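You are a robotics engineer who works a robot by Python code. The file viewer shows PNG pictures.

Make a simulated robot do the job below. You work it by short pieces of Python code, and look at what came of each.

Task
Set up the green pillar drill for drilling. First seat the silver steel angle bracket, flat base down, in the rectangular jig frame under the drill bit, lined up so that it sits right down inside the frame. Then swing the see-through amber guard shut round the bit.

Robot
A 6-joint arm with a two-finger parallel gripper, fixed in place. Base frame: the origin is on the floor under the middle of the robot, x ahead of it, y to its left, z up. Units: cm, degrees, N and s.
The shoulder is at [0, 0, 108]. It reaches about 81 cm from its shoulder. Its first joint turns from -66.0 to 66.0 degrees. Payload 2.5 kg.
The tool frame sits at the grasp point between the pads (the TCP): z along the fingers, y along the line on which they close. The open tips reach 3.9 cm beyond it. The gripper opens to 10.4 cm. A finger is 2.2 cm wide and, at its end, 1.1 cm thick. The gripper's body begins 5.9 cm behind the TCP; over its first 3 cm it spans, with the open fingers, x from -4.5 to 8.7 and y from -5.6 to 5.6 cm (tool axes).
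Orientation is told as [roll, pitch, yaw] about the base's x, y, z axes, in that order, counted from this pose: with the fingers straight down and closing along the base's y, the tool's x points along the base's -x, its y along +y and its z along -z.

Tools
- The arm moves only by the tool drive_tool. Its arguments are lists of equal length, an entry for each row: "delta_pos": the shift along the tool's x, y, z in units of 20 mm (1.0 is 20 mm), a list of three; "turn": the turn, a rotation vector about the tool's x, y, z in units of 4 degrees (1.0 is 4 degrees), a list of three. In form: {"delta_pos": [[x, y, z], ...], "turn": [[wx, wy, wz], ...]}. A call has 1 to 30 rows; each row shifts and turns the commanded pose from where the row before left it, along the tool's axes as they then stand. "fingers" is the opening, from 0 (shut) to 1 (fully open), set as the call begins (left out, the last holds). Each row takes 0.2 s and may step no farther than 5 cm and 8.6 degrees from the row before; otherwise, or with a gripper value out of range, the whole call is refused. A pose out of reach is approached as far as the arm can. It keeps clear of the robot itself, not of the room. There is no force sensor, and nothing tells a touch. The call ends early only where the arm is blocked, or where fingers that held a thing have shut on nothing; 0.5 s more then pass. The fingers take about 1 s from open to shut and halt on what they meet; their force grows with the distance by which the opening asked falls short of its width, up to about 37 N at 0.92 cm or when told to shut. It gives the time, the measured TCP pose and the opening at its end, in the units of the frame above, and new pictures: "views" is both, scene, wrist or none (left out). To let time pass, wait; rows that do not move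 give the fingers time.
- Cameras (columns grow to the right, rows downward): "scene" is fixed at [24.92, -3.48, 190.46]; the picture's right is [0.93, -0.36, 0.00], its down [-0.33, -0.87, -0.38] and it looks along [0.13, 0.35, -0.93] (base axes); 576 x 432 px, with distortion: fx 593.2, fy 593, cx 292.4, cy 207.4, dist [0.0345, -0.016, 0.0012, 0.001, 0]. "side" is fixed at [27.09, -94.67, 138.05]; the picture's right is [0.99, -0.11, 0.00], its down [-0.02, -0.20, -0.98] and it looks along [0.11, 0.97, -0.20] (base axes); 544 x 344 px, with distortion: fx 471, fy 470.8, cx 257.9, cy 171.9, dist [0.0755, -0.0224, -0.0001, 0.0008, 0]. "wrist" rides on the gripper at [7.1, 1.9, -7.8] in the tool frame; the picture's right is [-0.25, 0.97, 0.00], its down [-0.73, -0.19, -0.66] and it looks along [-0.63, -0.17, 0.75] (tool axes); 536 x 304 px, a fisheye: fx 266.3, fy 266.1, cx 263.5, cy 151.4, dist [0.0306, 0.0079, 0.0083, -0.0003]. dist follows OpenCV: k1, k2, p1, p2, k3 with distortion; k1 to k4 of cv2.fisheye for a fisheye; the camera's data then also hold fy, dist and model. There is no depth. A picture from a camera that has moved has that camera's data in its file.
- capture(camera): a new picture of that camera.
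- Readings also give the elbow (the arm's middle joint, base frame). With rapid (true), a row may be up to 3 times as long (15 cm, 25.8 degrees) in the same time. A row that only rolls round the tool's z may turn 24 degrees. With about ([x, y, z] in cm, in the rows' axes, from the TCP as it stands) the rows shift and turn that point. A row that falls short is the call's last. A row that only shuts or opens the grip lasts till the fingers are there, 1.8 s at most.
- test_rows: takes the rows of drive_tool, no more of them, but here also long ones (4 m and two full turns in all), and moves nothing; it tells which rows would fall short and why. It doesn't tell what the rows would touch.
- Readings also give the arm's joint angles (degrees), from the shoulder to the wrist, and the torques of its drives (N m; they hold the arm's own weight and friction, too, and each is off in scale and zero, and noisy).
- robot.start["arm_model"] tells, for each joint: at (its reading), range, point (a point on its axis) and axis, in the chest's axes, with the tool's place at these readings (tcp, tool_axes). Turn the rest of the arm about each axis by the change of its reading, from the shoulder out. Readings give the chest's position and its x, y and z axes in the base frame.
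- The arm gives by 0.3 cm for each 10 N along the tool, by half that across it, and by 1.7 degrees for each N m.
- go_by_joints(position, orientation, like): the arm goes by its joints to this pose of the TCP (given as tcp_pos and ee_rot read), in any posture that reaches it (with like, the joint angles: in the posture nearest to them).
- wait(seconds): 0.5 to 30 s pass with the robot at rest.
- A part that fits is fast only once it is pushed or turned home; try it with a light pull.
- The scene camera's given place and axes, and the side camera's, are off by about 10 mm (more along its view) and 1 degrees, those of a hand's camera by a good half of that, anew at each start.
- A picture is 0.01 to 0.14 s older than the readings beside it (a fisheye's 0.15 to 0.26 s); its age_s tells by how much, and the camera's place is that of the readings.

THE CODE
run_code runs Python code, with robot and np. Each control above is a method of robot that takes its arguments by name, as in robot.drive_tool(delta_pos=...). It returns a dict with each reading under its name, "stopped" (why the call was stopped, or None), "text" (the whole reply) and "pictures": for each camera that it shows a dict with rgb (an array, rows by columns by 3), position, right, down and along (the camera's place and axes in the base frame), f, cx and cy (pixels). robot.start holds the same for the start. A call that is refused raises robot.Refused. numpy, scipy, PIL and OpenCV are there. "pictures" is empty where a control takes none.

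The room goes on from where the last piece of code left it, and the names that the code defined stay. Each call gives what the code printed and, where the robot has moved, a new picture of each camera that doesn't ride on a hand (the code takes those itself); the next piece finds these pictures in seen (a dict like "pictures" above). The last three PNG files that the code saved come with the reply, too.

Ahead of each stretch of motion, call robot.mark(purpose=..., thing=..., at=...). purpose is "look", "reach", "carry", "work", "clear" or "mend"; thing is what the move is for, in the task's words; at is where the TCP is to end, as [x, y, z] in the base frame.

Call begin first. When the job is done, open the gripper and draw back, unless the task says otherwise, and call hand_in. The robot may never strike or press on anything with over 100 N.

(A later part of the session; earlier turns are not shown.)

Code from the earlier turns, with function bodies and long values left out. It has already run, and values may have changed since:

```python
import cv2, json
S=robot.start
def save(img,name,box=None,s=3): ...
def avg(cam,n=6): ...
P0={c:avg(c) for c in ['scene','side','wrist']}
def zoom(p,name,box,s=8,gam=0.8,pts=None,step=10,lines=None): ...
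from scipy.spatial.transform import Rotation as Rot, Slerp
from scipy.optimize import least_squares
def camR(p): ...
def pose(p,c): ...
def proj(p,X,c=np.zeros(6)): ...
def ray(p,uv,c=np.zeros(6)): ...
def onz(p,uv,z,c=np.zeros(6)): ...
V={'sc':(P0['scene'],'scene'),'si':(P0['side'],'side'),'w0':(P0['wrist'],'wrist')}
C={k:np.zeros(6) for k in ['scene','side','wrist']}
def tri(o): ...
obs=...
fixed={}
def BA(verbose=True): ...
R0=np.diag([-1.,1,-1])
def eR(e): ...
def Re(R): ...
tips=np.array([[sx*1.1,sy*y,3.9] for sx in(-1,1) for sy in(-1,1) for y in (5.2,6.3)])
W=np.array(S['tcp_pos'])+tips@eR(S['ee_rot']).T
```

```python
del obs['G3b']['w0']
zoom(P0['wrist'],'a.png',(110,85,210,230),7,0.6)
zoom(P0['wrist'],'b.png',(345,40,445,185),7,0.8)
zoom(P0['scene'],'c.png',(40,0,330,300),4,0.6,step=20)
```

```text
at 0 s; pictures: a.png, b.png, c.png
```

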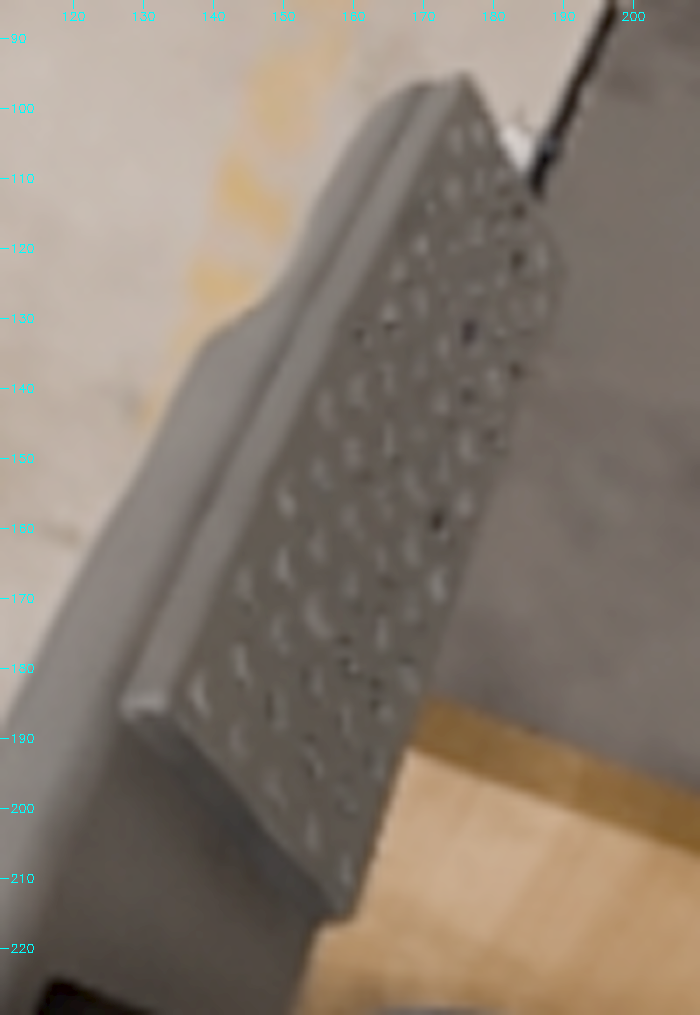

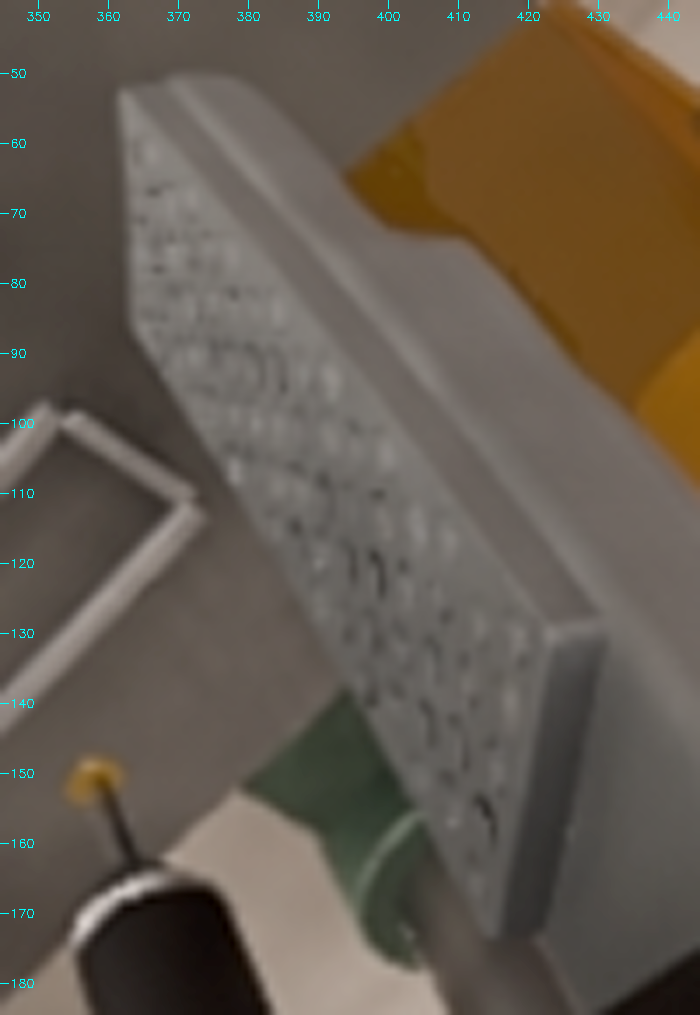

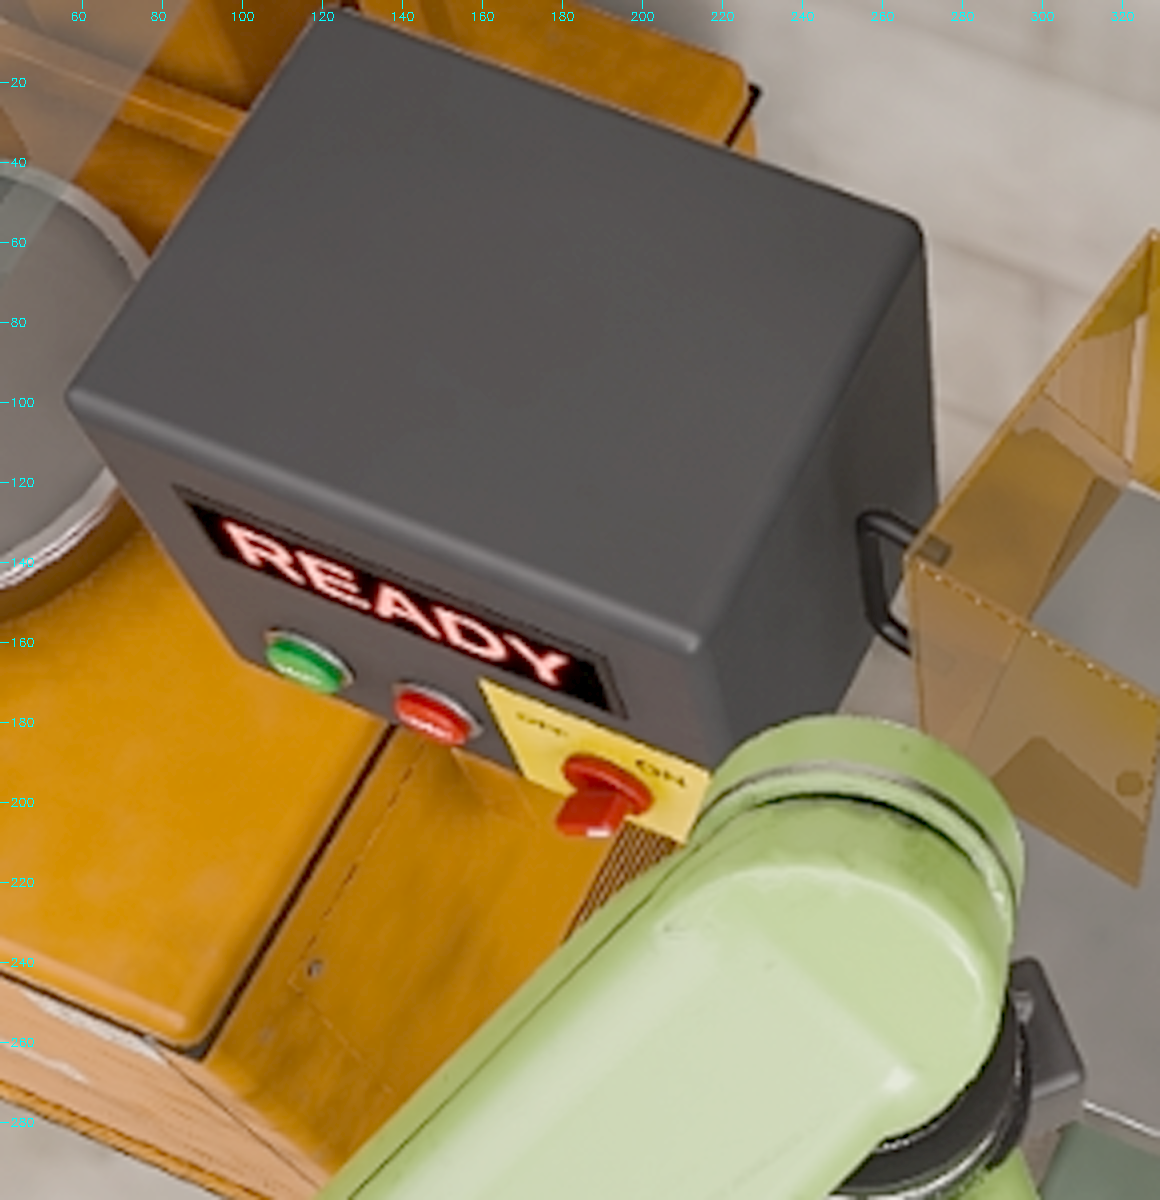

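```python
obs.update({
'kFR':dict(sc=(213,161),si=(206.5,153),w0=(497.5,14)),
'yTL':dict(sc=(159,168.7),si=(179.5,184.7)),
'dTL':dict(sc=(82.5,120.5),si=(154.5,155.5)),
'dBR':dict(sc=(196,179.5),si=(196,180.5)),
})
padobs=[(1,1,0,(361.4,52.3)),(-1,1,0,(363,86)),(1,1,1,(422.5,130)),(-1,1,1,(415.5,173.5)),(1,-1,0,(175.8,95)),(-1,-1,0,(190.2,123)),(1,-1,1,(133.5,185)),(-1,-1,1,(159.3,215.5))]
T0=np.array(S['tcp_pos']);RT0=eR(S['ee_rot'])
print('cam in tool',(P0['wrist']['position']-T0)@RT0, RT0.T@camR(P0['wrist']))
fixed={'f1':(T0+RT0@[1.1,-6.0,3.9],dict(si=(196,129.7)),1.0),'f2':(T0+RT0@[-1.1,-6.0,3.9],dict(si=(206.7,129.5)),1.0)}
level=[['tFR','tBR'],['G1t','G2t','G3t'],['G3b','G2b'],['jBL','jBR','jFR','jFL'],['lTL','lTR'],['lBL','lBR']]
vert=[['G2t','G2b'],['G3t','G3b'],['lTL','lBL'],['lTR','lBR'],['hT','hB']]
def BA(verbose=True):
    names=list(obs); cams=['scene','side','wrist']
    x0=np.r_[np.concatenate([C[k] for k in cams]),1.1,3.9,-1,np.concatenate([tri(obs[n]) for n in names])]
    idx={k:[i for i,n in enumerate(names) if k in obs[n]] for k in V}
    UV={k:np.array([obs[names[i]][k] for i in idx[k]]) for k in V}
    def f(x,show=False):
        c={k:x[6*i:6*i+6] for i,k in enumerate(cams)}; X=x[21:].reshape(-1,3); r=[]; D=dict(zip(names,X))
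        for k in cams:
            s=np.array([.7,.7,1.2,.7,.7,.7])*(0.55 if k=='wrist' else 1); r.append(c[k]/s)
        for k in V:
            if idx[k]: r.append(((proj(V[k][0],X[idx[k]],c[V[k][1]])-UV[k])/0.5).ravel())
        for n,(Xi,o,s) in fixed.items():
            for k,uv in o.items(): r.append((proj(V[k][0],Xi,c[V[k][1]])[0]-uv)/s)
        Q=np.array([[a*x[18],b*5.2,x[19+e]] for a,b,e,_ in padobs])
        e=proj(P0['wrist'],T0+Q@RT0.T,c['wrist'])-np.array([o[3] for o in padobs])
        if show: print('pad',x[18:21],e.ravel())
        r.append(e.ravel()/1.2); r.append([(x[18]-1.1)/.1,(x[19]-3.9)/.08])
        for L in level:
            z=np.array([D[n][2] for n in L]); r.append((z-z.mean())/.03)
        for a,b in vert: r.append((D[a]-D[b])[:2]/.03)
        return np.concatenate(r)
    s=least_squares(f,x0,loss='soft_l1',f_scale=2)
    for i,k in enumerate(cams): C[k]=s.x[6*i:6*i+6]
    X=dict(zip(names,s.x[21:].reshape(-1,3)))
    if verbose:
        print(C); f(s.x,True)
        for n in names: print(n,X[n],{k:round(float(np.linalg.norm(proj(V[k][0],X[n],C[V[k][1]])[0]-uv)),1) for k,uv in obs[n].items()})
        for n,(Xi,o,s) in fixed.items(): print(n,{k:proj(V[k][0],Xi,C[V[k][1]])[0]-uv for k,uv in o.items()})
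    return X
X=BA()
```

```text
cam in tool [ 7.16  2.02 -7.91] [[-0.25 -0.73 -0.64]
 [ 0.97 -0.19 -0.16]
 [ 0.   -0.66  0.75]]
{'scene': array([-0.1 , -0.08,  0.12, -0.6 ,  0.35,  0.9 ]), 'side': array([ 0.19,  0.67,  0.66, -0.09,  0.21,  0.61]), 'wrist': array([-0.53,  1.26, -0.47, -0.2 ,  0.19, -0.05])}
pad [ 1.03  3.9  -2.91] [ 0.07  0.11  0.52  0.02  0.2   0.18 -0.87 -0.4   0.44 -0.23  0.   -0.04 -0.51 -0.23  0.05  0.57]
tFR [63.3  -5.55 91.56] {'sc': 0.3, 'si': 0.3, 'w0': 0.4}
tBR [83.51 14.53 91.56] {'sc': 0.0, 'si': 0.1}
G1t [ 48.43  42.08 119.73] {'sc': 0.0, 'si': 0.2, 'w0': 0.2}
G2t [ 35.57  33.09 119.72] {'sc': 0.4, 'si': 0.3, 'w0': 0.3}
G3t [ 41.56  24.8  119.74] {'sc': 0.5, 'si': 0.4}
G3b [ 41.55  24.79 102.85] {'sc': 0.6, 'si': 0.1}
G2b [ 35.57  33.1  102.85] {'si': 0.4, 'w0': 0.5}
bit [ 56.94  21.6  101.69] {'sc': 0.2, 'si': 0.2, 'w0': 0.2}
jBL [55.12 27.3  92.26] {'sc': 0.3, 'si': 0.6, 'w0': 0.2}
jBR [62.62 19.77 92.27] {'sc': 0.4, 'si': 1.1, 'w0': 1.0}
jFR [58.82 15.94 92.27] {'sc': 0.1, 'w0': 0.1}
jFL [51.36 23.49 92.27] {'sc': 0.3, 'si': 0.2, 'w0': 0.4}
lTL [ 49.52  16.39 136.81] {'sc': 0.3, 'si': 0.5}
lTR [ 56.58   9.28 136.81] {'sc': 0.4, 'si': 0.2}
lBR [ 56.58   9.28 126.73] {'sc': 0.3, 'si': 0.2}
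lBL [ 49.52  16.4  126.73] {'sc': 0.3, 'si': 0.3}
bFRb [57.97  7.98 91.84] {'sc': 0.2, 'si': 0.3, 'w0': 0.3}
bFRt [57.91  7.97 95.54] {'sc': 0.3, 'si': 0.2, 'w0': 0.5}
bFLb [55.58 12.34 91.86] {'sc': 0.2, 'si': 0.1, 'w0': 0.2}
bFLt [55.38 12.33 95.87] {'sc': 0.2, 'w0': 0.2}
bBRt [66.53 12.61 93.65] {'sc': 0.3, 'si': 0.2, 'w0': 0.3}
bBLt [64.27 17.08 93.51] {'sc': 0.1, 'w0': 0.1}
hT [ 35.46  37.12 115.48] {'sc': 0.2, 'w0': 0.2}
hB [ 35.46  37.12 107.43] {'sc': 0.1, 'w0': 0.1}
kFR [ 28.11  34.38 116.22] {'sc': 0.1, 'si': 0.3, 'w0': 0.1}
yTL [ 20.22  41.48 105.98] {'sc': 0.2, 'si': 0.4}
dTL [ 12.58  49.16 113.54] {'sc': 0.2, 'si': 0.4}
dBR [ 25.03  36.5  108.17] {'sc': 0.1, 'si': 0.1}
f1 {'si': array([ 0.36, -0.26])}
f2 {'si': array([ 0.31, -0.31])}
at 0 s; pictures: none, as the robot has not moved
```

```python
AM=S['arm_model']; CH=np.array([0,0,108.])
q0=np.array(AM['at']); PT=np.array(AM['point'])+CH; AX=np.array(AM['axis']); RG=np.array(AM['range'])
def fk(q):
    R=np.eye(3);t=np.zeros(3);pts=[]
    for i in range(7):
        pts.append(R@PT[i]+t)
        if i==2: continue
        Ri=Rot.from_rotvec(AX[i]/np.linalg.norm(AX[i])*np.radians(q[i]-q0[i])).as_matrix()
        t=R@(PT[i]-Ri@PT[i])+t; R=R@Ri
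    return R@(np.array(AM['tcp'])+CH)+t, R@np.array(AM['tool_axes']).T, np.array(pts)
def ik(p,R,qs):
    ii=[0,1,3,4,5,6]
    def f(x):
        q=np.zeros(7);q[ii]=x; a,b,_=fk(q); return np.r_[a-p,20*Rot.from_matrix(b@R.T).as_rotvec()]
    s=least_squares(f,np.clip(np.array(qs)[ii],RG[ii,0]+.01,RG[ii,1]-.01),bounds=(RG[ii,0],RG[ii,1])); q=np.zeros(7);q[ii]=s.x
    return q,np.linalg.norm(s.fun)
def hd(a): return np.array([np.cos(np.radians(a)),np.sin(np.radians(a)),0])
K=np.array([0,0,1.])
def HT(h,t,roll=0): return eR([0,-t,h])@Rot.from_euler('z',roll,degrees=True).as_matrix()
def rows(path,p,R):
    dp=[];tu=[]
    for a,B in path:
        dp.append((R.T@(a-p)/2).tolist()); tu.append((np.degrees(Rot.from_matrix(R.T@B).as_rotvec())/4).tolist()); p,R=a,B
    return dict(delta_pos=dp,turn=tu)
F=np.array([56.85,10.23,93.4])
for t in (30,35,40):
  for h in (118.4,108,103,98,93):
    R=HT(h,t); p=F+0.3*hd(h)-3.9*R[:,2]
    q,e=ik(p,R,q0); print(t,h,q,round(e,2),round(np.linalg.norm(p-20.85*R[:,2]-CH),1))
for h in (118.4,99):
    R=HT(h,35); p=F+0.3*hd(h)-3.9*R[:,2]
    print(robot.test_rows(**rows([(p,R)],T0,RT0))['text'])
J=np.array([56.98,21.62,0]);U=hd(45);RR=hd(-45)
def dr(P): P=np.array(P); return np.array([(P-J)@U,(P-J)@RR,P[2]])
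for n in X: print(n,dr(X[n]))
# grey box and camera on the hand
for uv in [(220.5,61),(220.5,78),(211.5,80),(187.5,80),(156,62),(162,69.5),(165,54.5),(184,45),(213,45),(189,33),(210,33),(214,10)]:
    t,d=ray(P0['side'],uv,C['side']); P=t+d*(10.56-t[1])/d[1]; print(uv,(P-T0)@RT0)
for uv in [(297.5,239),(310.5,268)]:
    print((onz(P0['scene'],uv,140,C['scene'])-T0)@RT0)
```

```text
30 118.4 [   0.54   78.66    0.     10.54  -17.19  125.71 -159.47] 1.93 63.0
30 108 [   1.22   78.73    0.     10.53  -13.9   122.95 -149.06] 0.51 61.0
30 103 [   1.47   73.77    0.     21.48   -8.18  113.18 -142.34] 0.0 60.0
30 98 [   1.68   67.83    0.     34.45   -1.72  101.39 -135.91] 0.0 59.0
30 93 [   1.82   64.03    0.     42.68    2.78   93.16 -130.47] 0.0 57.9
35 118.4 [   2.08   79.68    0.     10.53  -13.82  127.16 -160.98] 2.49 63.7
35 108 [   2.88   79.82    0.     10.53   -9.98  123.99 -150.78] 0.87 61.5
35 103 [   3.16   79.84    0.     10.53   -8.42  122.44 -145.89] 0.06 60.3
35 98 [   3.43   69.89    0.     32.43    1.48  104.39 -139.17] 0.0 59.2
35 93 [   3.62   65.36    0.     42.29    6.84   94.95 -134.19] 0.0 58.0
40 118.4 [   3.52   80.81    0.     10.53  -10.57  128.68 -162.39] 3.05 64.5
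40 108 [   4.42   81.03    0.     10.53   -6.19  125.12 -152.43] 1.24 62.0
40 103 [   4.75   81.08    0.     10.53   -4.39  123.39 -147.68] 0.33 60.7
40 98 [   5.06   72.4     0.     29.72    4.26  107.95 -142.24] 0.0 59.4
40 93 [   5.3    67.02    0.     41.52   10.51   97.24 -137.84] 0.0 58.1
would fall short: row 1 (row 1: the arm is stretched; short by 3.9 cm and 10.0 degrees; no clear posture reaches the last pose from here; it does with the tool turned by [12.0, -22.0, -17.0] degrees about the base axes)
every row is in reach
tFR [-14.74  23.68  91.56]
tBR [13.75 23.77 91.56]
G1t [  8.42 -20.51 119.73]
G2t [ -7.03 -23.25 119.72]
G3t [ -8.66 -13.15 119.74]
G3b [ -8.67 -13.15 102.85]
G2b [ -7.02 -23.25 102.85]
bit [ -0.04  -0.02 101.69]
jBL [ 2.7  -5.33 92.26]
jBR [ 2.68  5.3  92.27]
jFR [-2.72  5.32 92.27]
jFL [-2.65 -5.3  92.27]
lTL [ -8.97  -1.58 136.81]
lTR [ -9.01   8.44 136.81]
lBR [ -9.01   8.45 126.73]
lBL [ -8.96  -1.58 126.73]
bFRb [-8.95 10.35 91.84]
bFRt [-8.99 10.32 95.54]
bFLb [-7.55  5.57 91.86]
bFLt [-7.69  5.44 95.87]
bBRt [ 0.38 13.12 93.65]
bBLt [ 1.94  8.37 93.51]
hT [ -4.26 -26.18 115.48]
hB [ -4.26 -26.18 107.43]
kFR [-11.39 -29.44 116.22]
yTL [-11.94 -40.04 105.98]
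dTL [-11.92 -50.87 113.54]
dBR [-12.07 -33.11 108.17]
(220.5, 61) [ -4.54   0.03 -10.02]
(220.5, 78) [-4.44  0.02 -6.45]
(211.5, 80) [-2.48  0.01 -6.05]
(187.5, 80) [ 2.65  0.01 -6.1 ]
(156, 62) [ 9.05  0.   -9.86]
(162, 69.5) [ 7.9   0.   -8.32]
(165, 54.5) [  7.1    0.01 -11.39]
(184, 45) [  3.05   0.02 -13.32]
(213, 45) [ -3.05   0.03 -13.32]
(189, 33) [  1.9    0.02 -15.74]
(210, 33) [ -2.5    0.03 -15.75]
(214, 10) [ -3.5    0.04 -20.34]
[-4.42  1.63 -9.92]
[-4.48 -1.28 -9.92]
at 0 s; pictures: scene, side
```

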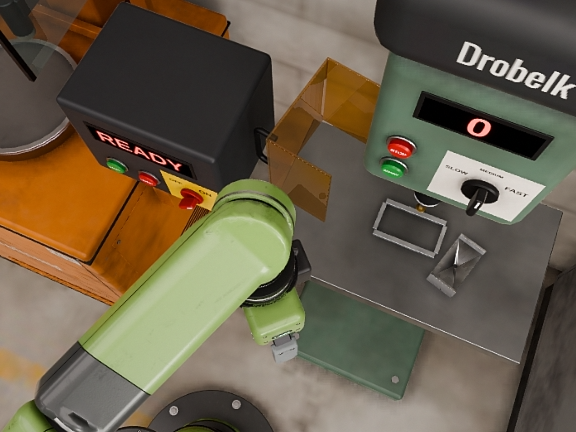

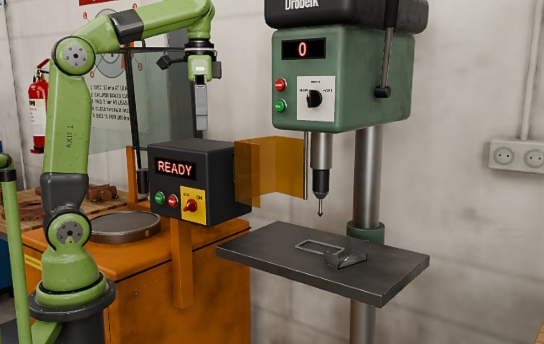

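```python
def boxpts(x,y,z,d=0.7):
    g=[np.linspace(a,b,max(2,int(abs(b-a)/d)+1)) for a,b in (x,y,z)]
    G=np.array(np.meshgrid(*g)).reshape(3,-1).T
    m=np.zeros(len(G),bool)
    for i,(a,b) in enumerate((x,y,z)): m|=np.isclose(G[:,i],a)|np.isclose(G[:,i],b)
    return G[m]
def handpts(w):
    return {'fing':np.r_[boxpts((-1.1,1.1),(w/2,w/2+1.2),(-5.9,3.9)),boxpts((-1.1,1.1),(-w/2-1.2,-w/2),(-5.9,3.9))],
            'body':np.r_[boxpts((-2.7,2.7),(-5.6,5.6),(-11.5,-5.9)),boxpts((-4.5,-2.7),(-1.7,1.7),(-10,-6.3)),boxpts((-3.1,3.1),(-3.1,3.1),(-17,-11.5))],
            'cam':boxpts((3,9.1),(-.5,3.5),(-11.5,-7.5))}
def sbox(P,lo,hi):
    q=np.abs(P-(np.array(lo)+hi)/2)-(np.array(hi)-lo)/2; return np.linalg.norm(np.maximum(q,0),axis=1)+np.minimum(q.max(1),0)
def scyl(P,c,r,z0,z1):
    q=np.c_[np.linalg.norm(P[:,:2]-c,axis=1)-r,np.abs(P[:,2]-(z0+z1)/2)-(z1-z0)/2]; return np.linalg.norm(np.maximum(q,0),axis=1)+np.minimum(q.max(1),0)
def span(P,a,b,z0,z1):
    a=np.array(a);b=np.array(b); s=np.clip((P[:,:2]-a)@(b-a)/((b-a)@(b-a)),0,1)
    return np.hypot(np.linalg.norm(P[:,:2]-a-s[:,None]*(b-a),axis=1),np.maximum(np.abs(P[:,2]-(z0+z1)/2)-(z1-z0)/2,0))-.2
t_,d_=ray(P0['side'],(305,199),C['side'])
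g1=X['G1t'];dd=X['G3t']-X['G2t'];s_=np.linalg.solve(np.c_[d_[:2],-dd[:2]],(g1-t_)[:2]); Hg=t_+d_*s_[0]; print('hinge',Hg,dr(Hg))
def obst(P,ga=0):
    P=np.c_[(P-J)@U,(P-J)@RR,P[:,2]]
    G=[dr(Hg+Rot.from_euler('z',ga,degrees=True).apply(X[n]-Hg))[:2] for n in('G1t','G2t','G3t')]
    return {'table':sbox(P,[-14.8,-23.8,88],[13.8,23.8,91.6]),
     'bit':np.min([scyl(P,[0,0],.8,100.8,102.2),scyl(P,[0,0],.4,102,106),scyl(P,[0,0],2.1,105.5,113),scyl(P,[0,0],2.9,112.7,125)],0),
     'head':np.min([sbox(P,[-9.2,-9.8,124],[30,9.8,148]),sbox(P,[-11,-11.5,147],[32,11.5,165]),sbox(P,[-13,-9,128],[-9,6,136]),sbox(P,[-6,9,130],[6,17,165])],0),
     'guard':np.min([span(P,dr(Hg)[:2],G[0],102.8,119.8),span(P,G[0],G[1],102.8,119.8),span(P,G[1],G[2],102.8,119.8)],0),
     'box':np.minimum(sbox(P,[-12,-54,94],[8,-28.9,116.8]),sbox(P,[-15.5,-52,96],[-12,-32,103]))}
def check(path,w,q,ga=None,every=1):
    hp=handpts(w)
    for i,(p,R) in enumerate(path):
        q,e=ik(p,R,q); _,_,pts=fk(q); g=0 if ga is None else ga[i]
        best={}
        parts={k:(p+v@R.T,0) for k,v in hp.items()}
        parts['wrist']=(pts[5][None],6.0); parts['fore']=(np.linspace(pts[4],pts[5],12),5.0); parts['elb']=(np.linspace(pts[3],pts[4],4),6.5); parts['up']=(np.linspace(pts[1],pts[3],12),6.5)
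        for k,(P,r) in parts.items():
            for o,d in obst(P,g).items():
                if o not in best or d.min()-r<best[o][0]: best[o]=(round(float(d.min()-r),1),k)
        if i%every==0 or i==len(path)-1: print(i,p,q.round(0),round(e,2),{k:v for k,v in best.items() if v[0]<8})
    return q
def ease(n,a=0.25):
    t=(np.arange(n)+.5)/n; v=np.minimum(1,np.minimum(t,1-t)/a); s=np.cumsum(v); return s/s[-1]
def bez(P,s):
    P=[np.array(p,float) for p in P]
    while len(P)>1: P=[a*(1-s)+b*s for a,b in zip(P[:-1],P[1:])]
    return P[0]
Rpre=HT(92,35); ppre=F+np.array([-0.1,-3.2,5.0])-3.9*Rpre[:,2]
sl=Slerp([0,1],Rot.from_matrix([RT0,Rpre]))
path=[(bez([T0,[42,3,112],ppre],s),sl(s).as_matrix()) for s in ease(17)]
check(path,7,q0)
print(robot.test_rows(**rows(path,T0,RT0))['text'])
```

```text
hinge [ 55.42  32.39 102.63] [  6.51  -8.72 102.63]
0 [ 27.42  10.42 129.74] [-21.   2.   0.  73. -48. 132. -28.] 0.0 {}
1 [ 28.24  10.02 128.75] [-19.   2.   0.  75. -44. 127. -29.] 0.0 {}
2 [ 29.61   9.37 127.12] [-16.   2.   0.  79. -38. 119. -31.] 0.0 {}
3 [ 31.53   8.53 124.91] [-13.   3.   0.  83. -31. 109. -35.] 0.0 {}
4 [ 33.86   7.62 122.3 ] [ -9.   5.   0.  86. -24. 100. -42.] 0.0 {}
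5 [ 36.18   6.83 119.79] [ -5.   7.   0.  89. -18.  92. -51.] 0.0 {}
6 [ 38.51   6.15 117.37] [ -2.  11.   0.  89. -12.  86. -60.] 0.0 {}
7 [ 40.83   5.58 115.04] [  0.  16.   0.  89.  -6.  82. -70.] 0.0 {}
8 [ 43.16   5.13 112.81] [  2.  21.   0.  87.  -1.  80. -81.] 0.0 {}
9 [ 45.48   4.79 110.68] [  4.  26.   0.  84.   2.  79. -91.] 0.0 {}
10 [ 47.81   4.57 108.63] [   5.   32.    0.   79.    5.   81. -102.] 0.0 {'head': (7.9, 'wrist')}
11 [ 50.13   4.46 106.68] [   6.   39.    0.   72.    6.   84. -111.] 0.0 {}
12 [ 52.45   4.47 104.83] [   7.   46.    0.   64.    6.   88. -120.] 0.0 {}
13 [ 54.37   4.56 103.37] [   7.   52.    0.   55.    5.   94. -128.] 0.0 {'table': (7.7, 'fing')}
14 [ 55.73   4.67 102.37] [   7.   58.    0.   46.    3.  100. -132.] 0.0 {'table': (6.8, 'fing')}
15 [ 56.55   4.76 101.79] [   7.   61.    0.   40.    2.  104. -135.] 0.0 {'table': (6.3, 'fing')}
16 [ 56.83   4.79 101.59] [   7.   63.    0.   37.    1.  105. -136.] 0.0 {'table': (6.2, 'fing')}
every row is in reach
at 0 s; pictures: scene, side
```

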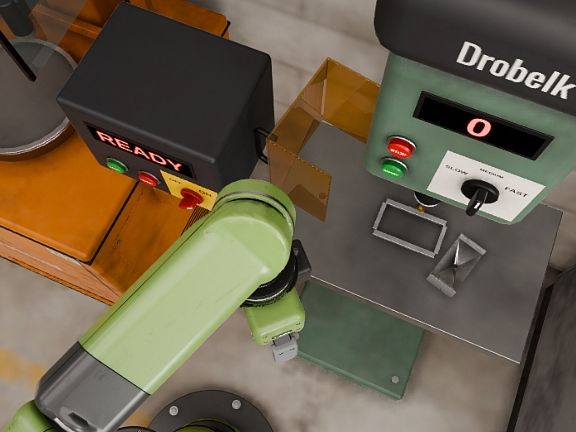

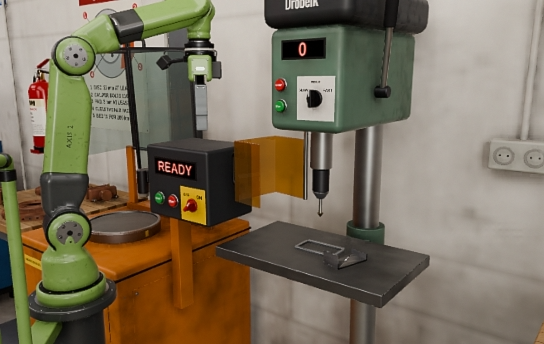

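```python
cur=[T0.copy(),RT0.copy()]
def go(path,fingers=None):
    global last
    kw=rows(path,*cur)
    if fingers is not None: kw['fingers']=fingers
    last=robot.drive_tool(**kw); print(last['text'])
    if last['stopped'] is None: cur[:]=[path[-1][0].copy(),path[-1][1].copy()]
    else: cur[:]=[np.array(last['tcp_pos']),eR(last['ee_rot'])]
    print('aim',path[-1][0],Re(path[-1][1]))
    return last
robot.mark(purpose='reach',thing='silver steel angle bracket',at=ppre.tolist())
go(path,0.38)
P1={c:avg(c) for c in ['scene','side','wrist']}; L1=last
zoom(P1['wrist'],'a.png',(0,0,536,304),2,0.7,step=20)
zoom(P1['side'],'b.png',(270,180,400,290),8,0.65)
zoom(P1['scene'],'c.png',(365,190,545,370),6,0.8)
```

```text
clock: 3.8
tcp_pos: [56.86, 4.78, 101.7]
ee_rot: [0.0, -35.0, 92.0]
width: 3.97
joint angles: [7.2, 62.8, 0.0, 37.3, 1.3, 105.3, -136.5]
joint torques: [-0.37, -14.4, 0.18, -3.75, 0.75, 0.3, -0.03]
elbow: [30.26, -3.91, 120.78]
joints allow a turn about the tool's z of: [300.0, -30.0]
chest position: [-0.04, -0.05, 107.96]
chest axes: [[1.0, 0.0, 0.0], [0.0, 1.0, 0.0], [0.0, 0.0, 1.0]]
aim [ 56.83   4.79 101.59] [ -0. -35.  92.]
at 4 s; pictures: scene, side, a.png, b.png, c.png
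```

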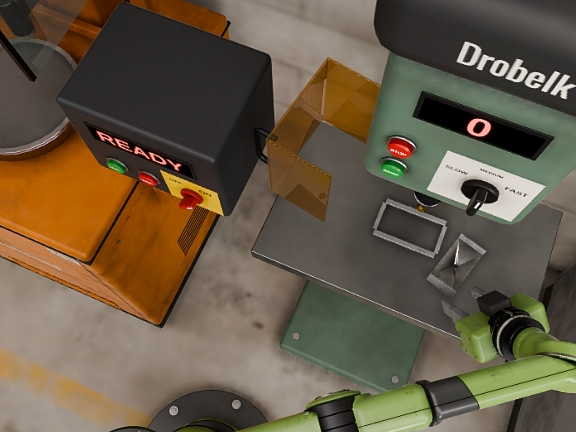

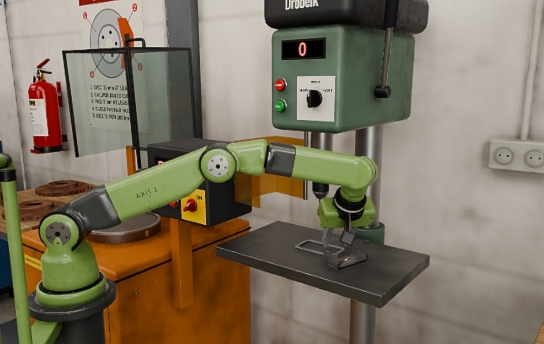

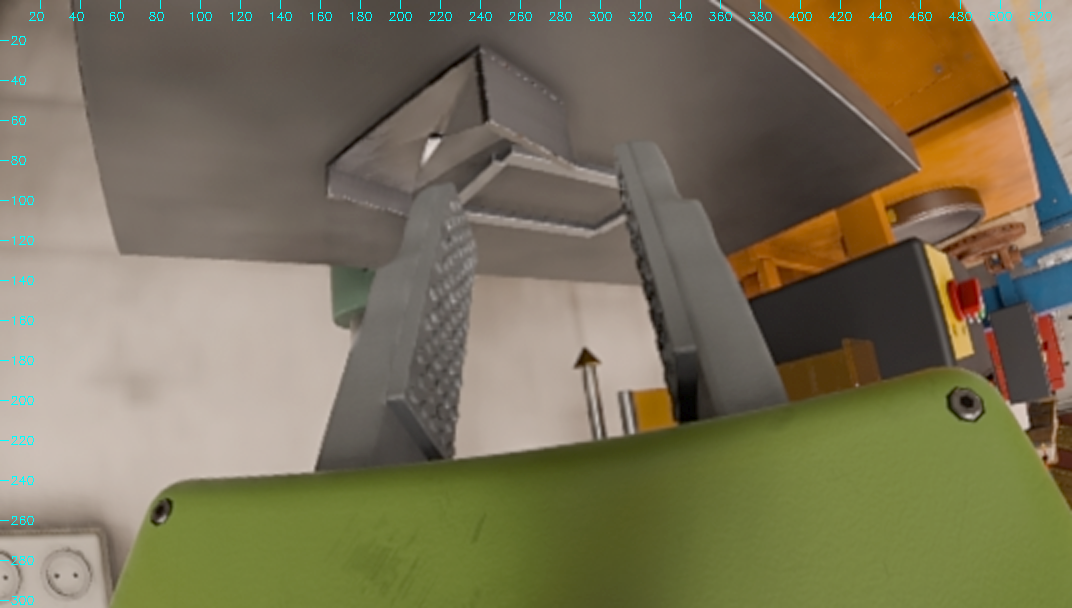

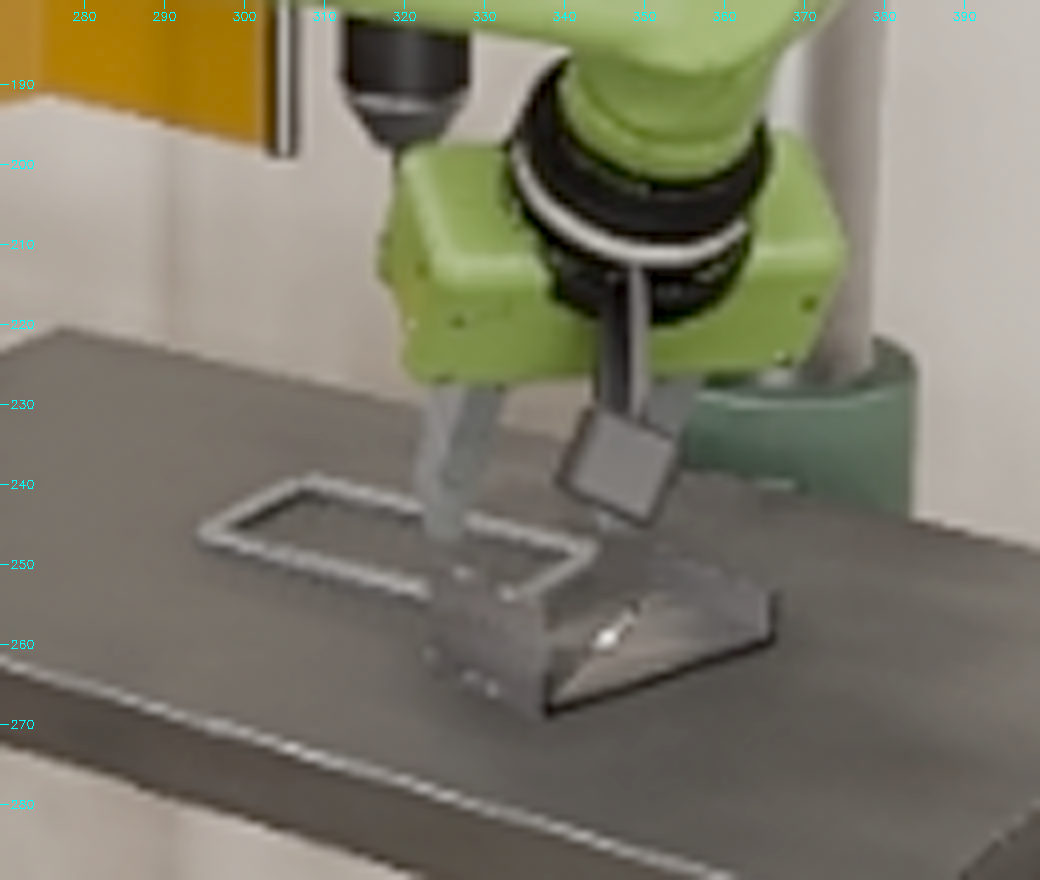

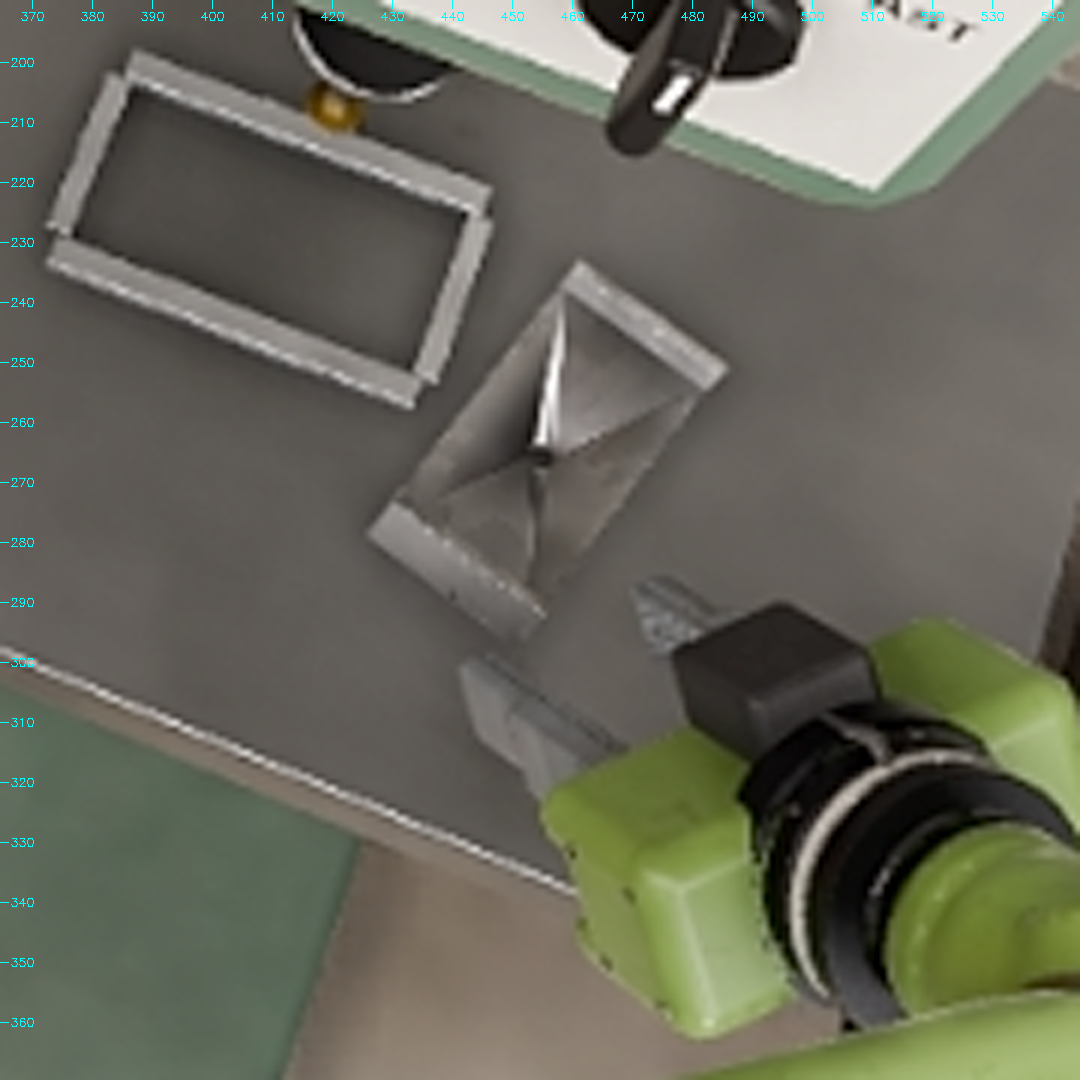

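```python
V['w1']=(P1['wrist'],'wrist')
T1=np.array(L1['tcp_pos']);RT1=eR(L1['ee_rot'])
def padpts(L):
    return np.array(L['tcp_pos'])+np.array([[a*1.03,b*L['width']/2,z] for a in(-1,1) for b in(-1,1) for z in(3.9,-2.91)])@eR(L['ee_rot']).T
allX=np.r_[np.array(list(X.values())),padpts(L1),[Hg]]
zoom(P1['wrist'],'a.png',(150,10,330,135),7,0.7,pts=proj(P1['wrist'],allX,C['wrist']))
zoom(P1['wrist'],'b.png',(40,60,500,230),3,0.7,pts=proj(P1['wrist'],allX,C['wrist']),step=20)
zoom(P1['scene'],'c.png',(235,190,505,330),5,0.8,pts=proj(P1['scene'],allX,C['scene']))
```

```text
at 4 s; pictures: a.png, b.png, c.png
```

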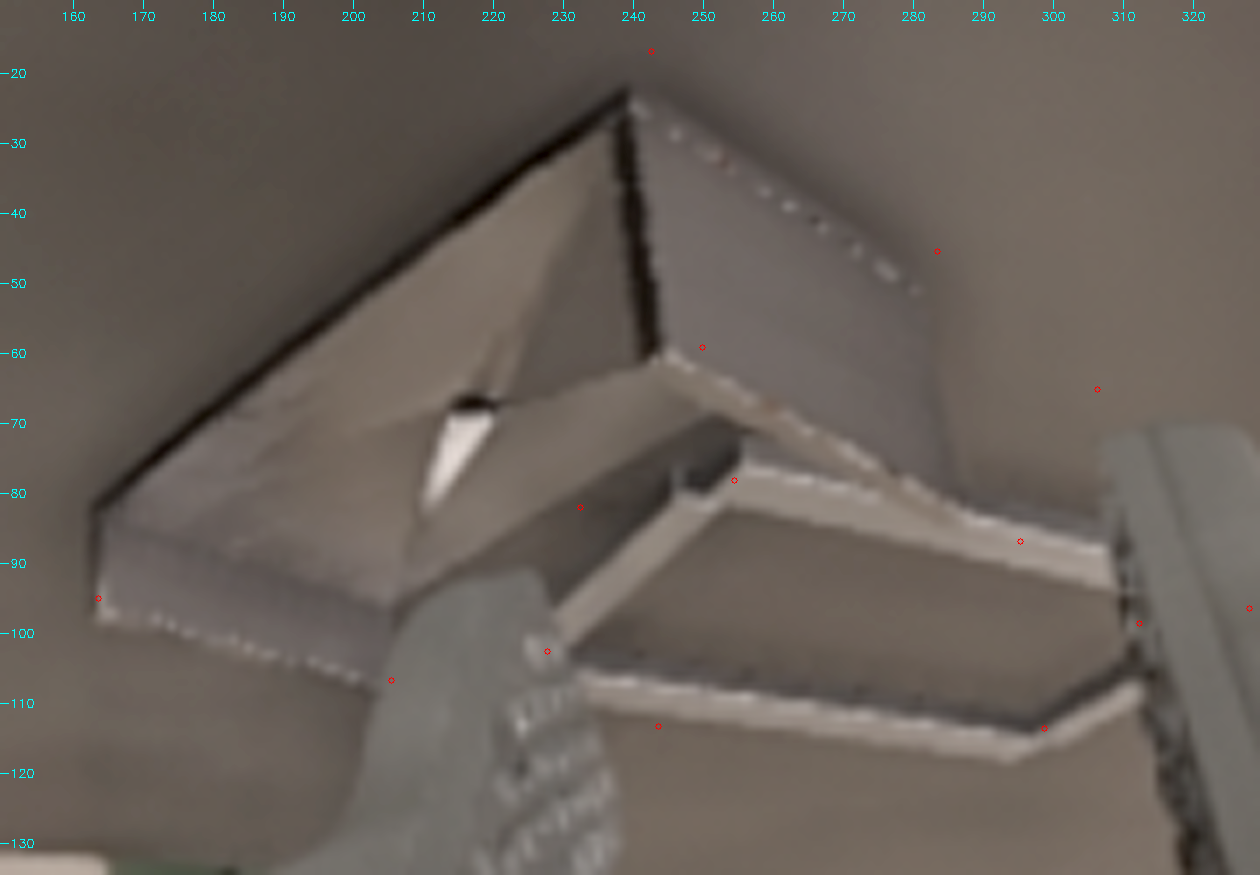

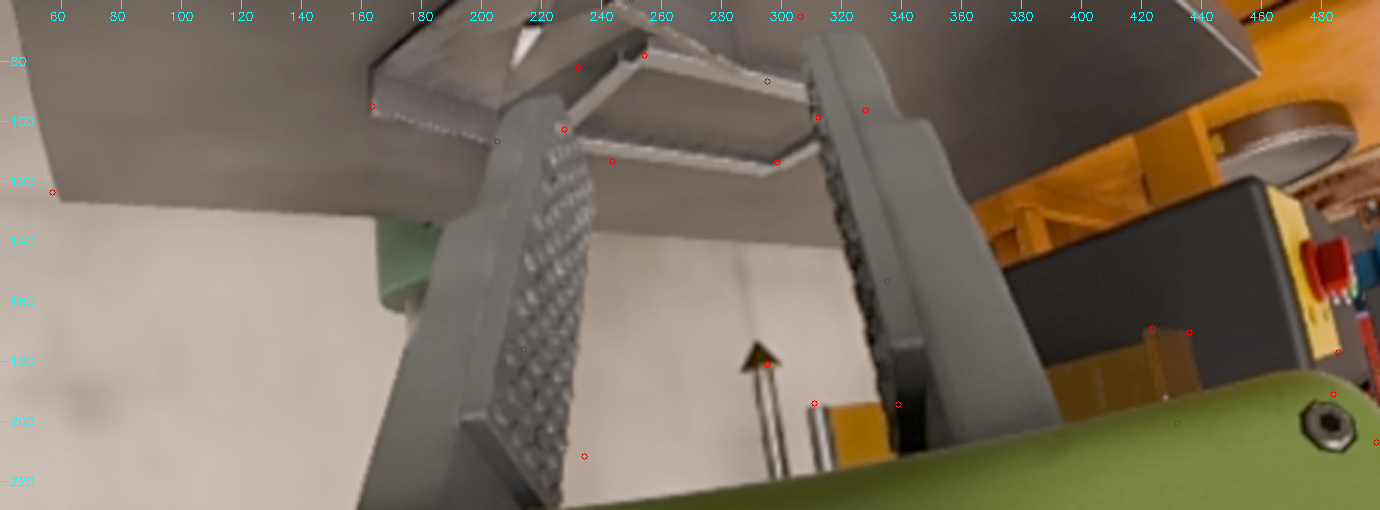

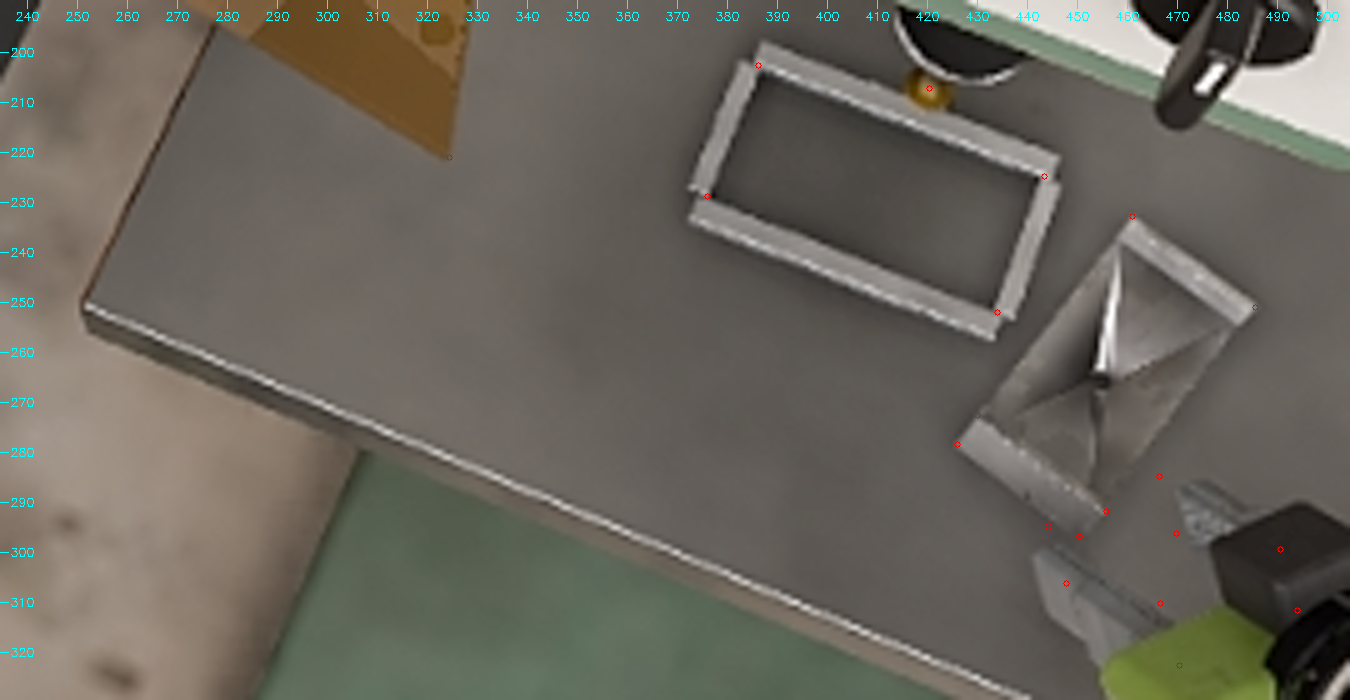

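```python
for n,uv in dict(tBR=(59.5,126.3),bFRt=(244,60),bBRt=(162.5,97.5),jFR=(252,81.5),jBL=(296,114.7),bit=(293.2,182.5),G3b=(420.7,168.7),G2b=(435,171),yTL=(485.5,177.5)).items(): obs[n]['w1']=uv
obs['bFRb']['w1']=(239.7,21.7)
obs['tFL']=dict(sc=(250.7,250.3),si=(215.5,246.3),w1=(459.7,84))
obs['hinge']=dict(si=(304.8,199.2),w1=(312,195))
X=BA()
pad1=[(1,1,0,(307,72.5)),(1,-1,0,(226.5,90.7)),(-1,-1,0,(238,122)),(1,1,1,(337,174)),(1,-1,1,(201,198))]
def f(x):
    Q=np.array([[a*1.03+x[0],b*x[1]+x[3],(3.9,-2.91)[e]+x[2]] for a,b,e,_ in pad1])
    return (proj(P1['wrist'],T1+Q@RT1.T,C['wrist'])-np.array([o[3] for o in pad1])).ravel()
s=least_squares(f,[0,2,0,0]);print(s.x,s.fun)
Q=np.array([[a*1.03+s.x[0],b*s.x[1]+s.x[3],z+s.x[2]] for a in(-1,1) for b in(-1,1) for z in (3.9,-2.91)])
zoom(P1['scene'],'c.png',(425,270,505,330),12,0.8,pts=proj(P1['scene'],T1+Q@RT1.T,C['scene']))
zoom(P1['side'],'b.png',(305,210,385,275),12,0.7,pts=proj(P1['side'],T1+Q@RT1.T,C['side']))
```

```text
{'scene': array([ 0.19, -0.18, -0.13, -0.59,  0.16,  0.3 ]), 'side': array([ 1.16,  0.92,  0.38,  0.11, -0.23,  0.43]), 'wrist': array([-0.6 ,  1.24, -0.52, -0.39,  0.55, -0.07])}
pad [ 1.03  3.87 -2.94] [-0.35  0.18 -0.07  0.16 -0.14  0.57 -1.48 -0.19  0.05 -0.6  -0.38 -0.25 -0.29 -0.23  0.29  0.61]
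tFR [63.71 -5.26 91.67] {'sc': 0.4, 'si': 0.1, 'w0': 0.8}
tBR [83.77 15.24 91.68] {'sc': 0.7, 'si': 0.6, 'w1': 1.0}
G1t [ 48.33  42.27 119.92] {'sc': 0.2, 'si': 0.2, 'w0': 0.5}
G2t [ 35.51  33.16 119.9 ] {'sc': 0.5, 'si': 0.2, 'w0': 0.5}
G3t [ 41.63  24.93 119.92] {'sc': 0.2, 'si': 0.4}
G3b [ 41.63  24.93 102.95] {'sc': 0.7, 'si': 0.3, 'w1': 0.9}
G2b [ 35.51  33.17 103.  ] {'si': 0.3, 'w0': 1.1, 'w1': 0.7}
bit [ 57.09  21.87 101.87] {'sc': 0.3, 'si': 0.1, 'w0': 0.3, 'w1': 0.3}
jBL [55.29 27.58 92.4 ] {'sc': 0.7, 'si': 0.4, 'w0': 0.3, 'w1': 0.6}
jBR [62.78 20.1  92.42] {'sc': 0.5, 'si': 1.0, 'w0': 1.1}
jFR [59.05 16.26 92.42] {'sc': 0.2, 'w0': 0.4, 'w1': 0.5}
jFL [51.46 23.73 92.41] {'sc': 0.2, 'si': 0.1, 'w0': 0.3}
lTL [ 49.65  16.58 137.03] {'sc': 0.3, 'si': 0.6}
lTR [ 56.8    9.54 137.02] {'sc': 0.3, 'si': 0.2}
lBR [ 56.81   9.54 126.93] {'sc': 0.4, 'si': 0.3}
lBL [ 49.66  16.59 126.93] {'sc': 0.4, 'si': 0.4}
bFRb [58.23  8.27 91.99] {'sc': 0.3, 'si': 0.3, 'w0': 0.5, 'w1': 0.2}
bFRt [58.3   8.24 95.37] {'sc': 0.4, 'si': 0.9, 'w0': 0.6, 'w1': 0.3}
bFLb [55.81 12.61 91.94] {'sc': 0.1, 'si': 0.1, 'w0': 0.1}
bFLt [55.65 12.6  95.88] {'sc': 0.1, 'w0': 0.2}
bBRt [66.77 12.97 93.74] {'sc': 0.5, 'si': 0.2, 'w0': 0.5, 'w1': 0.1}
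bBLt [64.44 17.41 93.7 ] {'sc': 0.2, 'w0': 0.2}
hT [ 35.35  37.14 115.72] {'sc': 0.2, 'w0': 0.2}
hB [ 35.35  37.14 107.73] {'sc': 0.2, 'w0': 0.1}
kFR [ 28.02  34.36 116.43] {'sc': 0.0, 'si': 0.2, 'w0': 0.1}
yTL [ 20.07  41.29 106.26] {'sc': 0.3, 'si': 0.4, 'w1': 0.2}
dTL [ 12.34  48.94 113.76] {'sc': 0.2, 'si': 0.4}
dBR [ 24.94  36.44 108.35] {'sc': 0.1, 'si': 0.1}
tFL [29.63 28.07 91.69] {'sc': 0.5, 'si': 0.6, 'w1': 0.6}
hinge [ 55.15  31.7  102.97] {'si': 0.2, 'w1': 0.1}
f1 {'si': array([-0.23,  0.2 ])}
f2 {'si': array([-0.33,  0.18])}
[ 0.04  2.06 -0.92 -0.2 ] [-1.09 -0.38 -1.45 -0.23 -0.74  0.51  0.66  0.36  1.35 -0.34]
at 4 s; pictures: c.png, b.png
```

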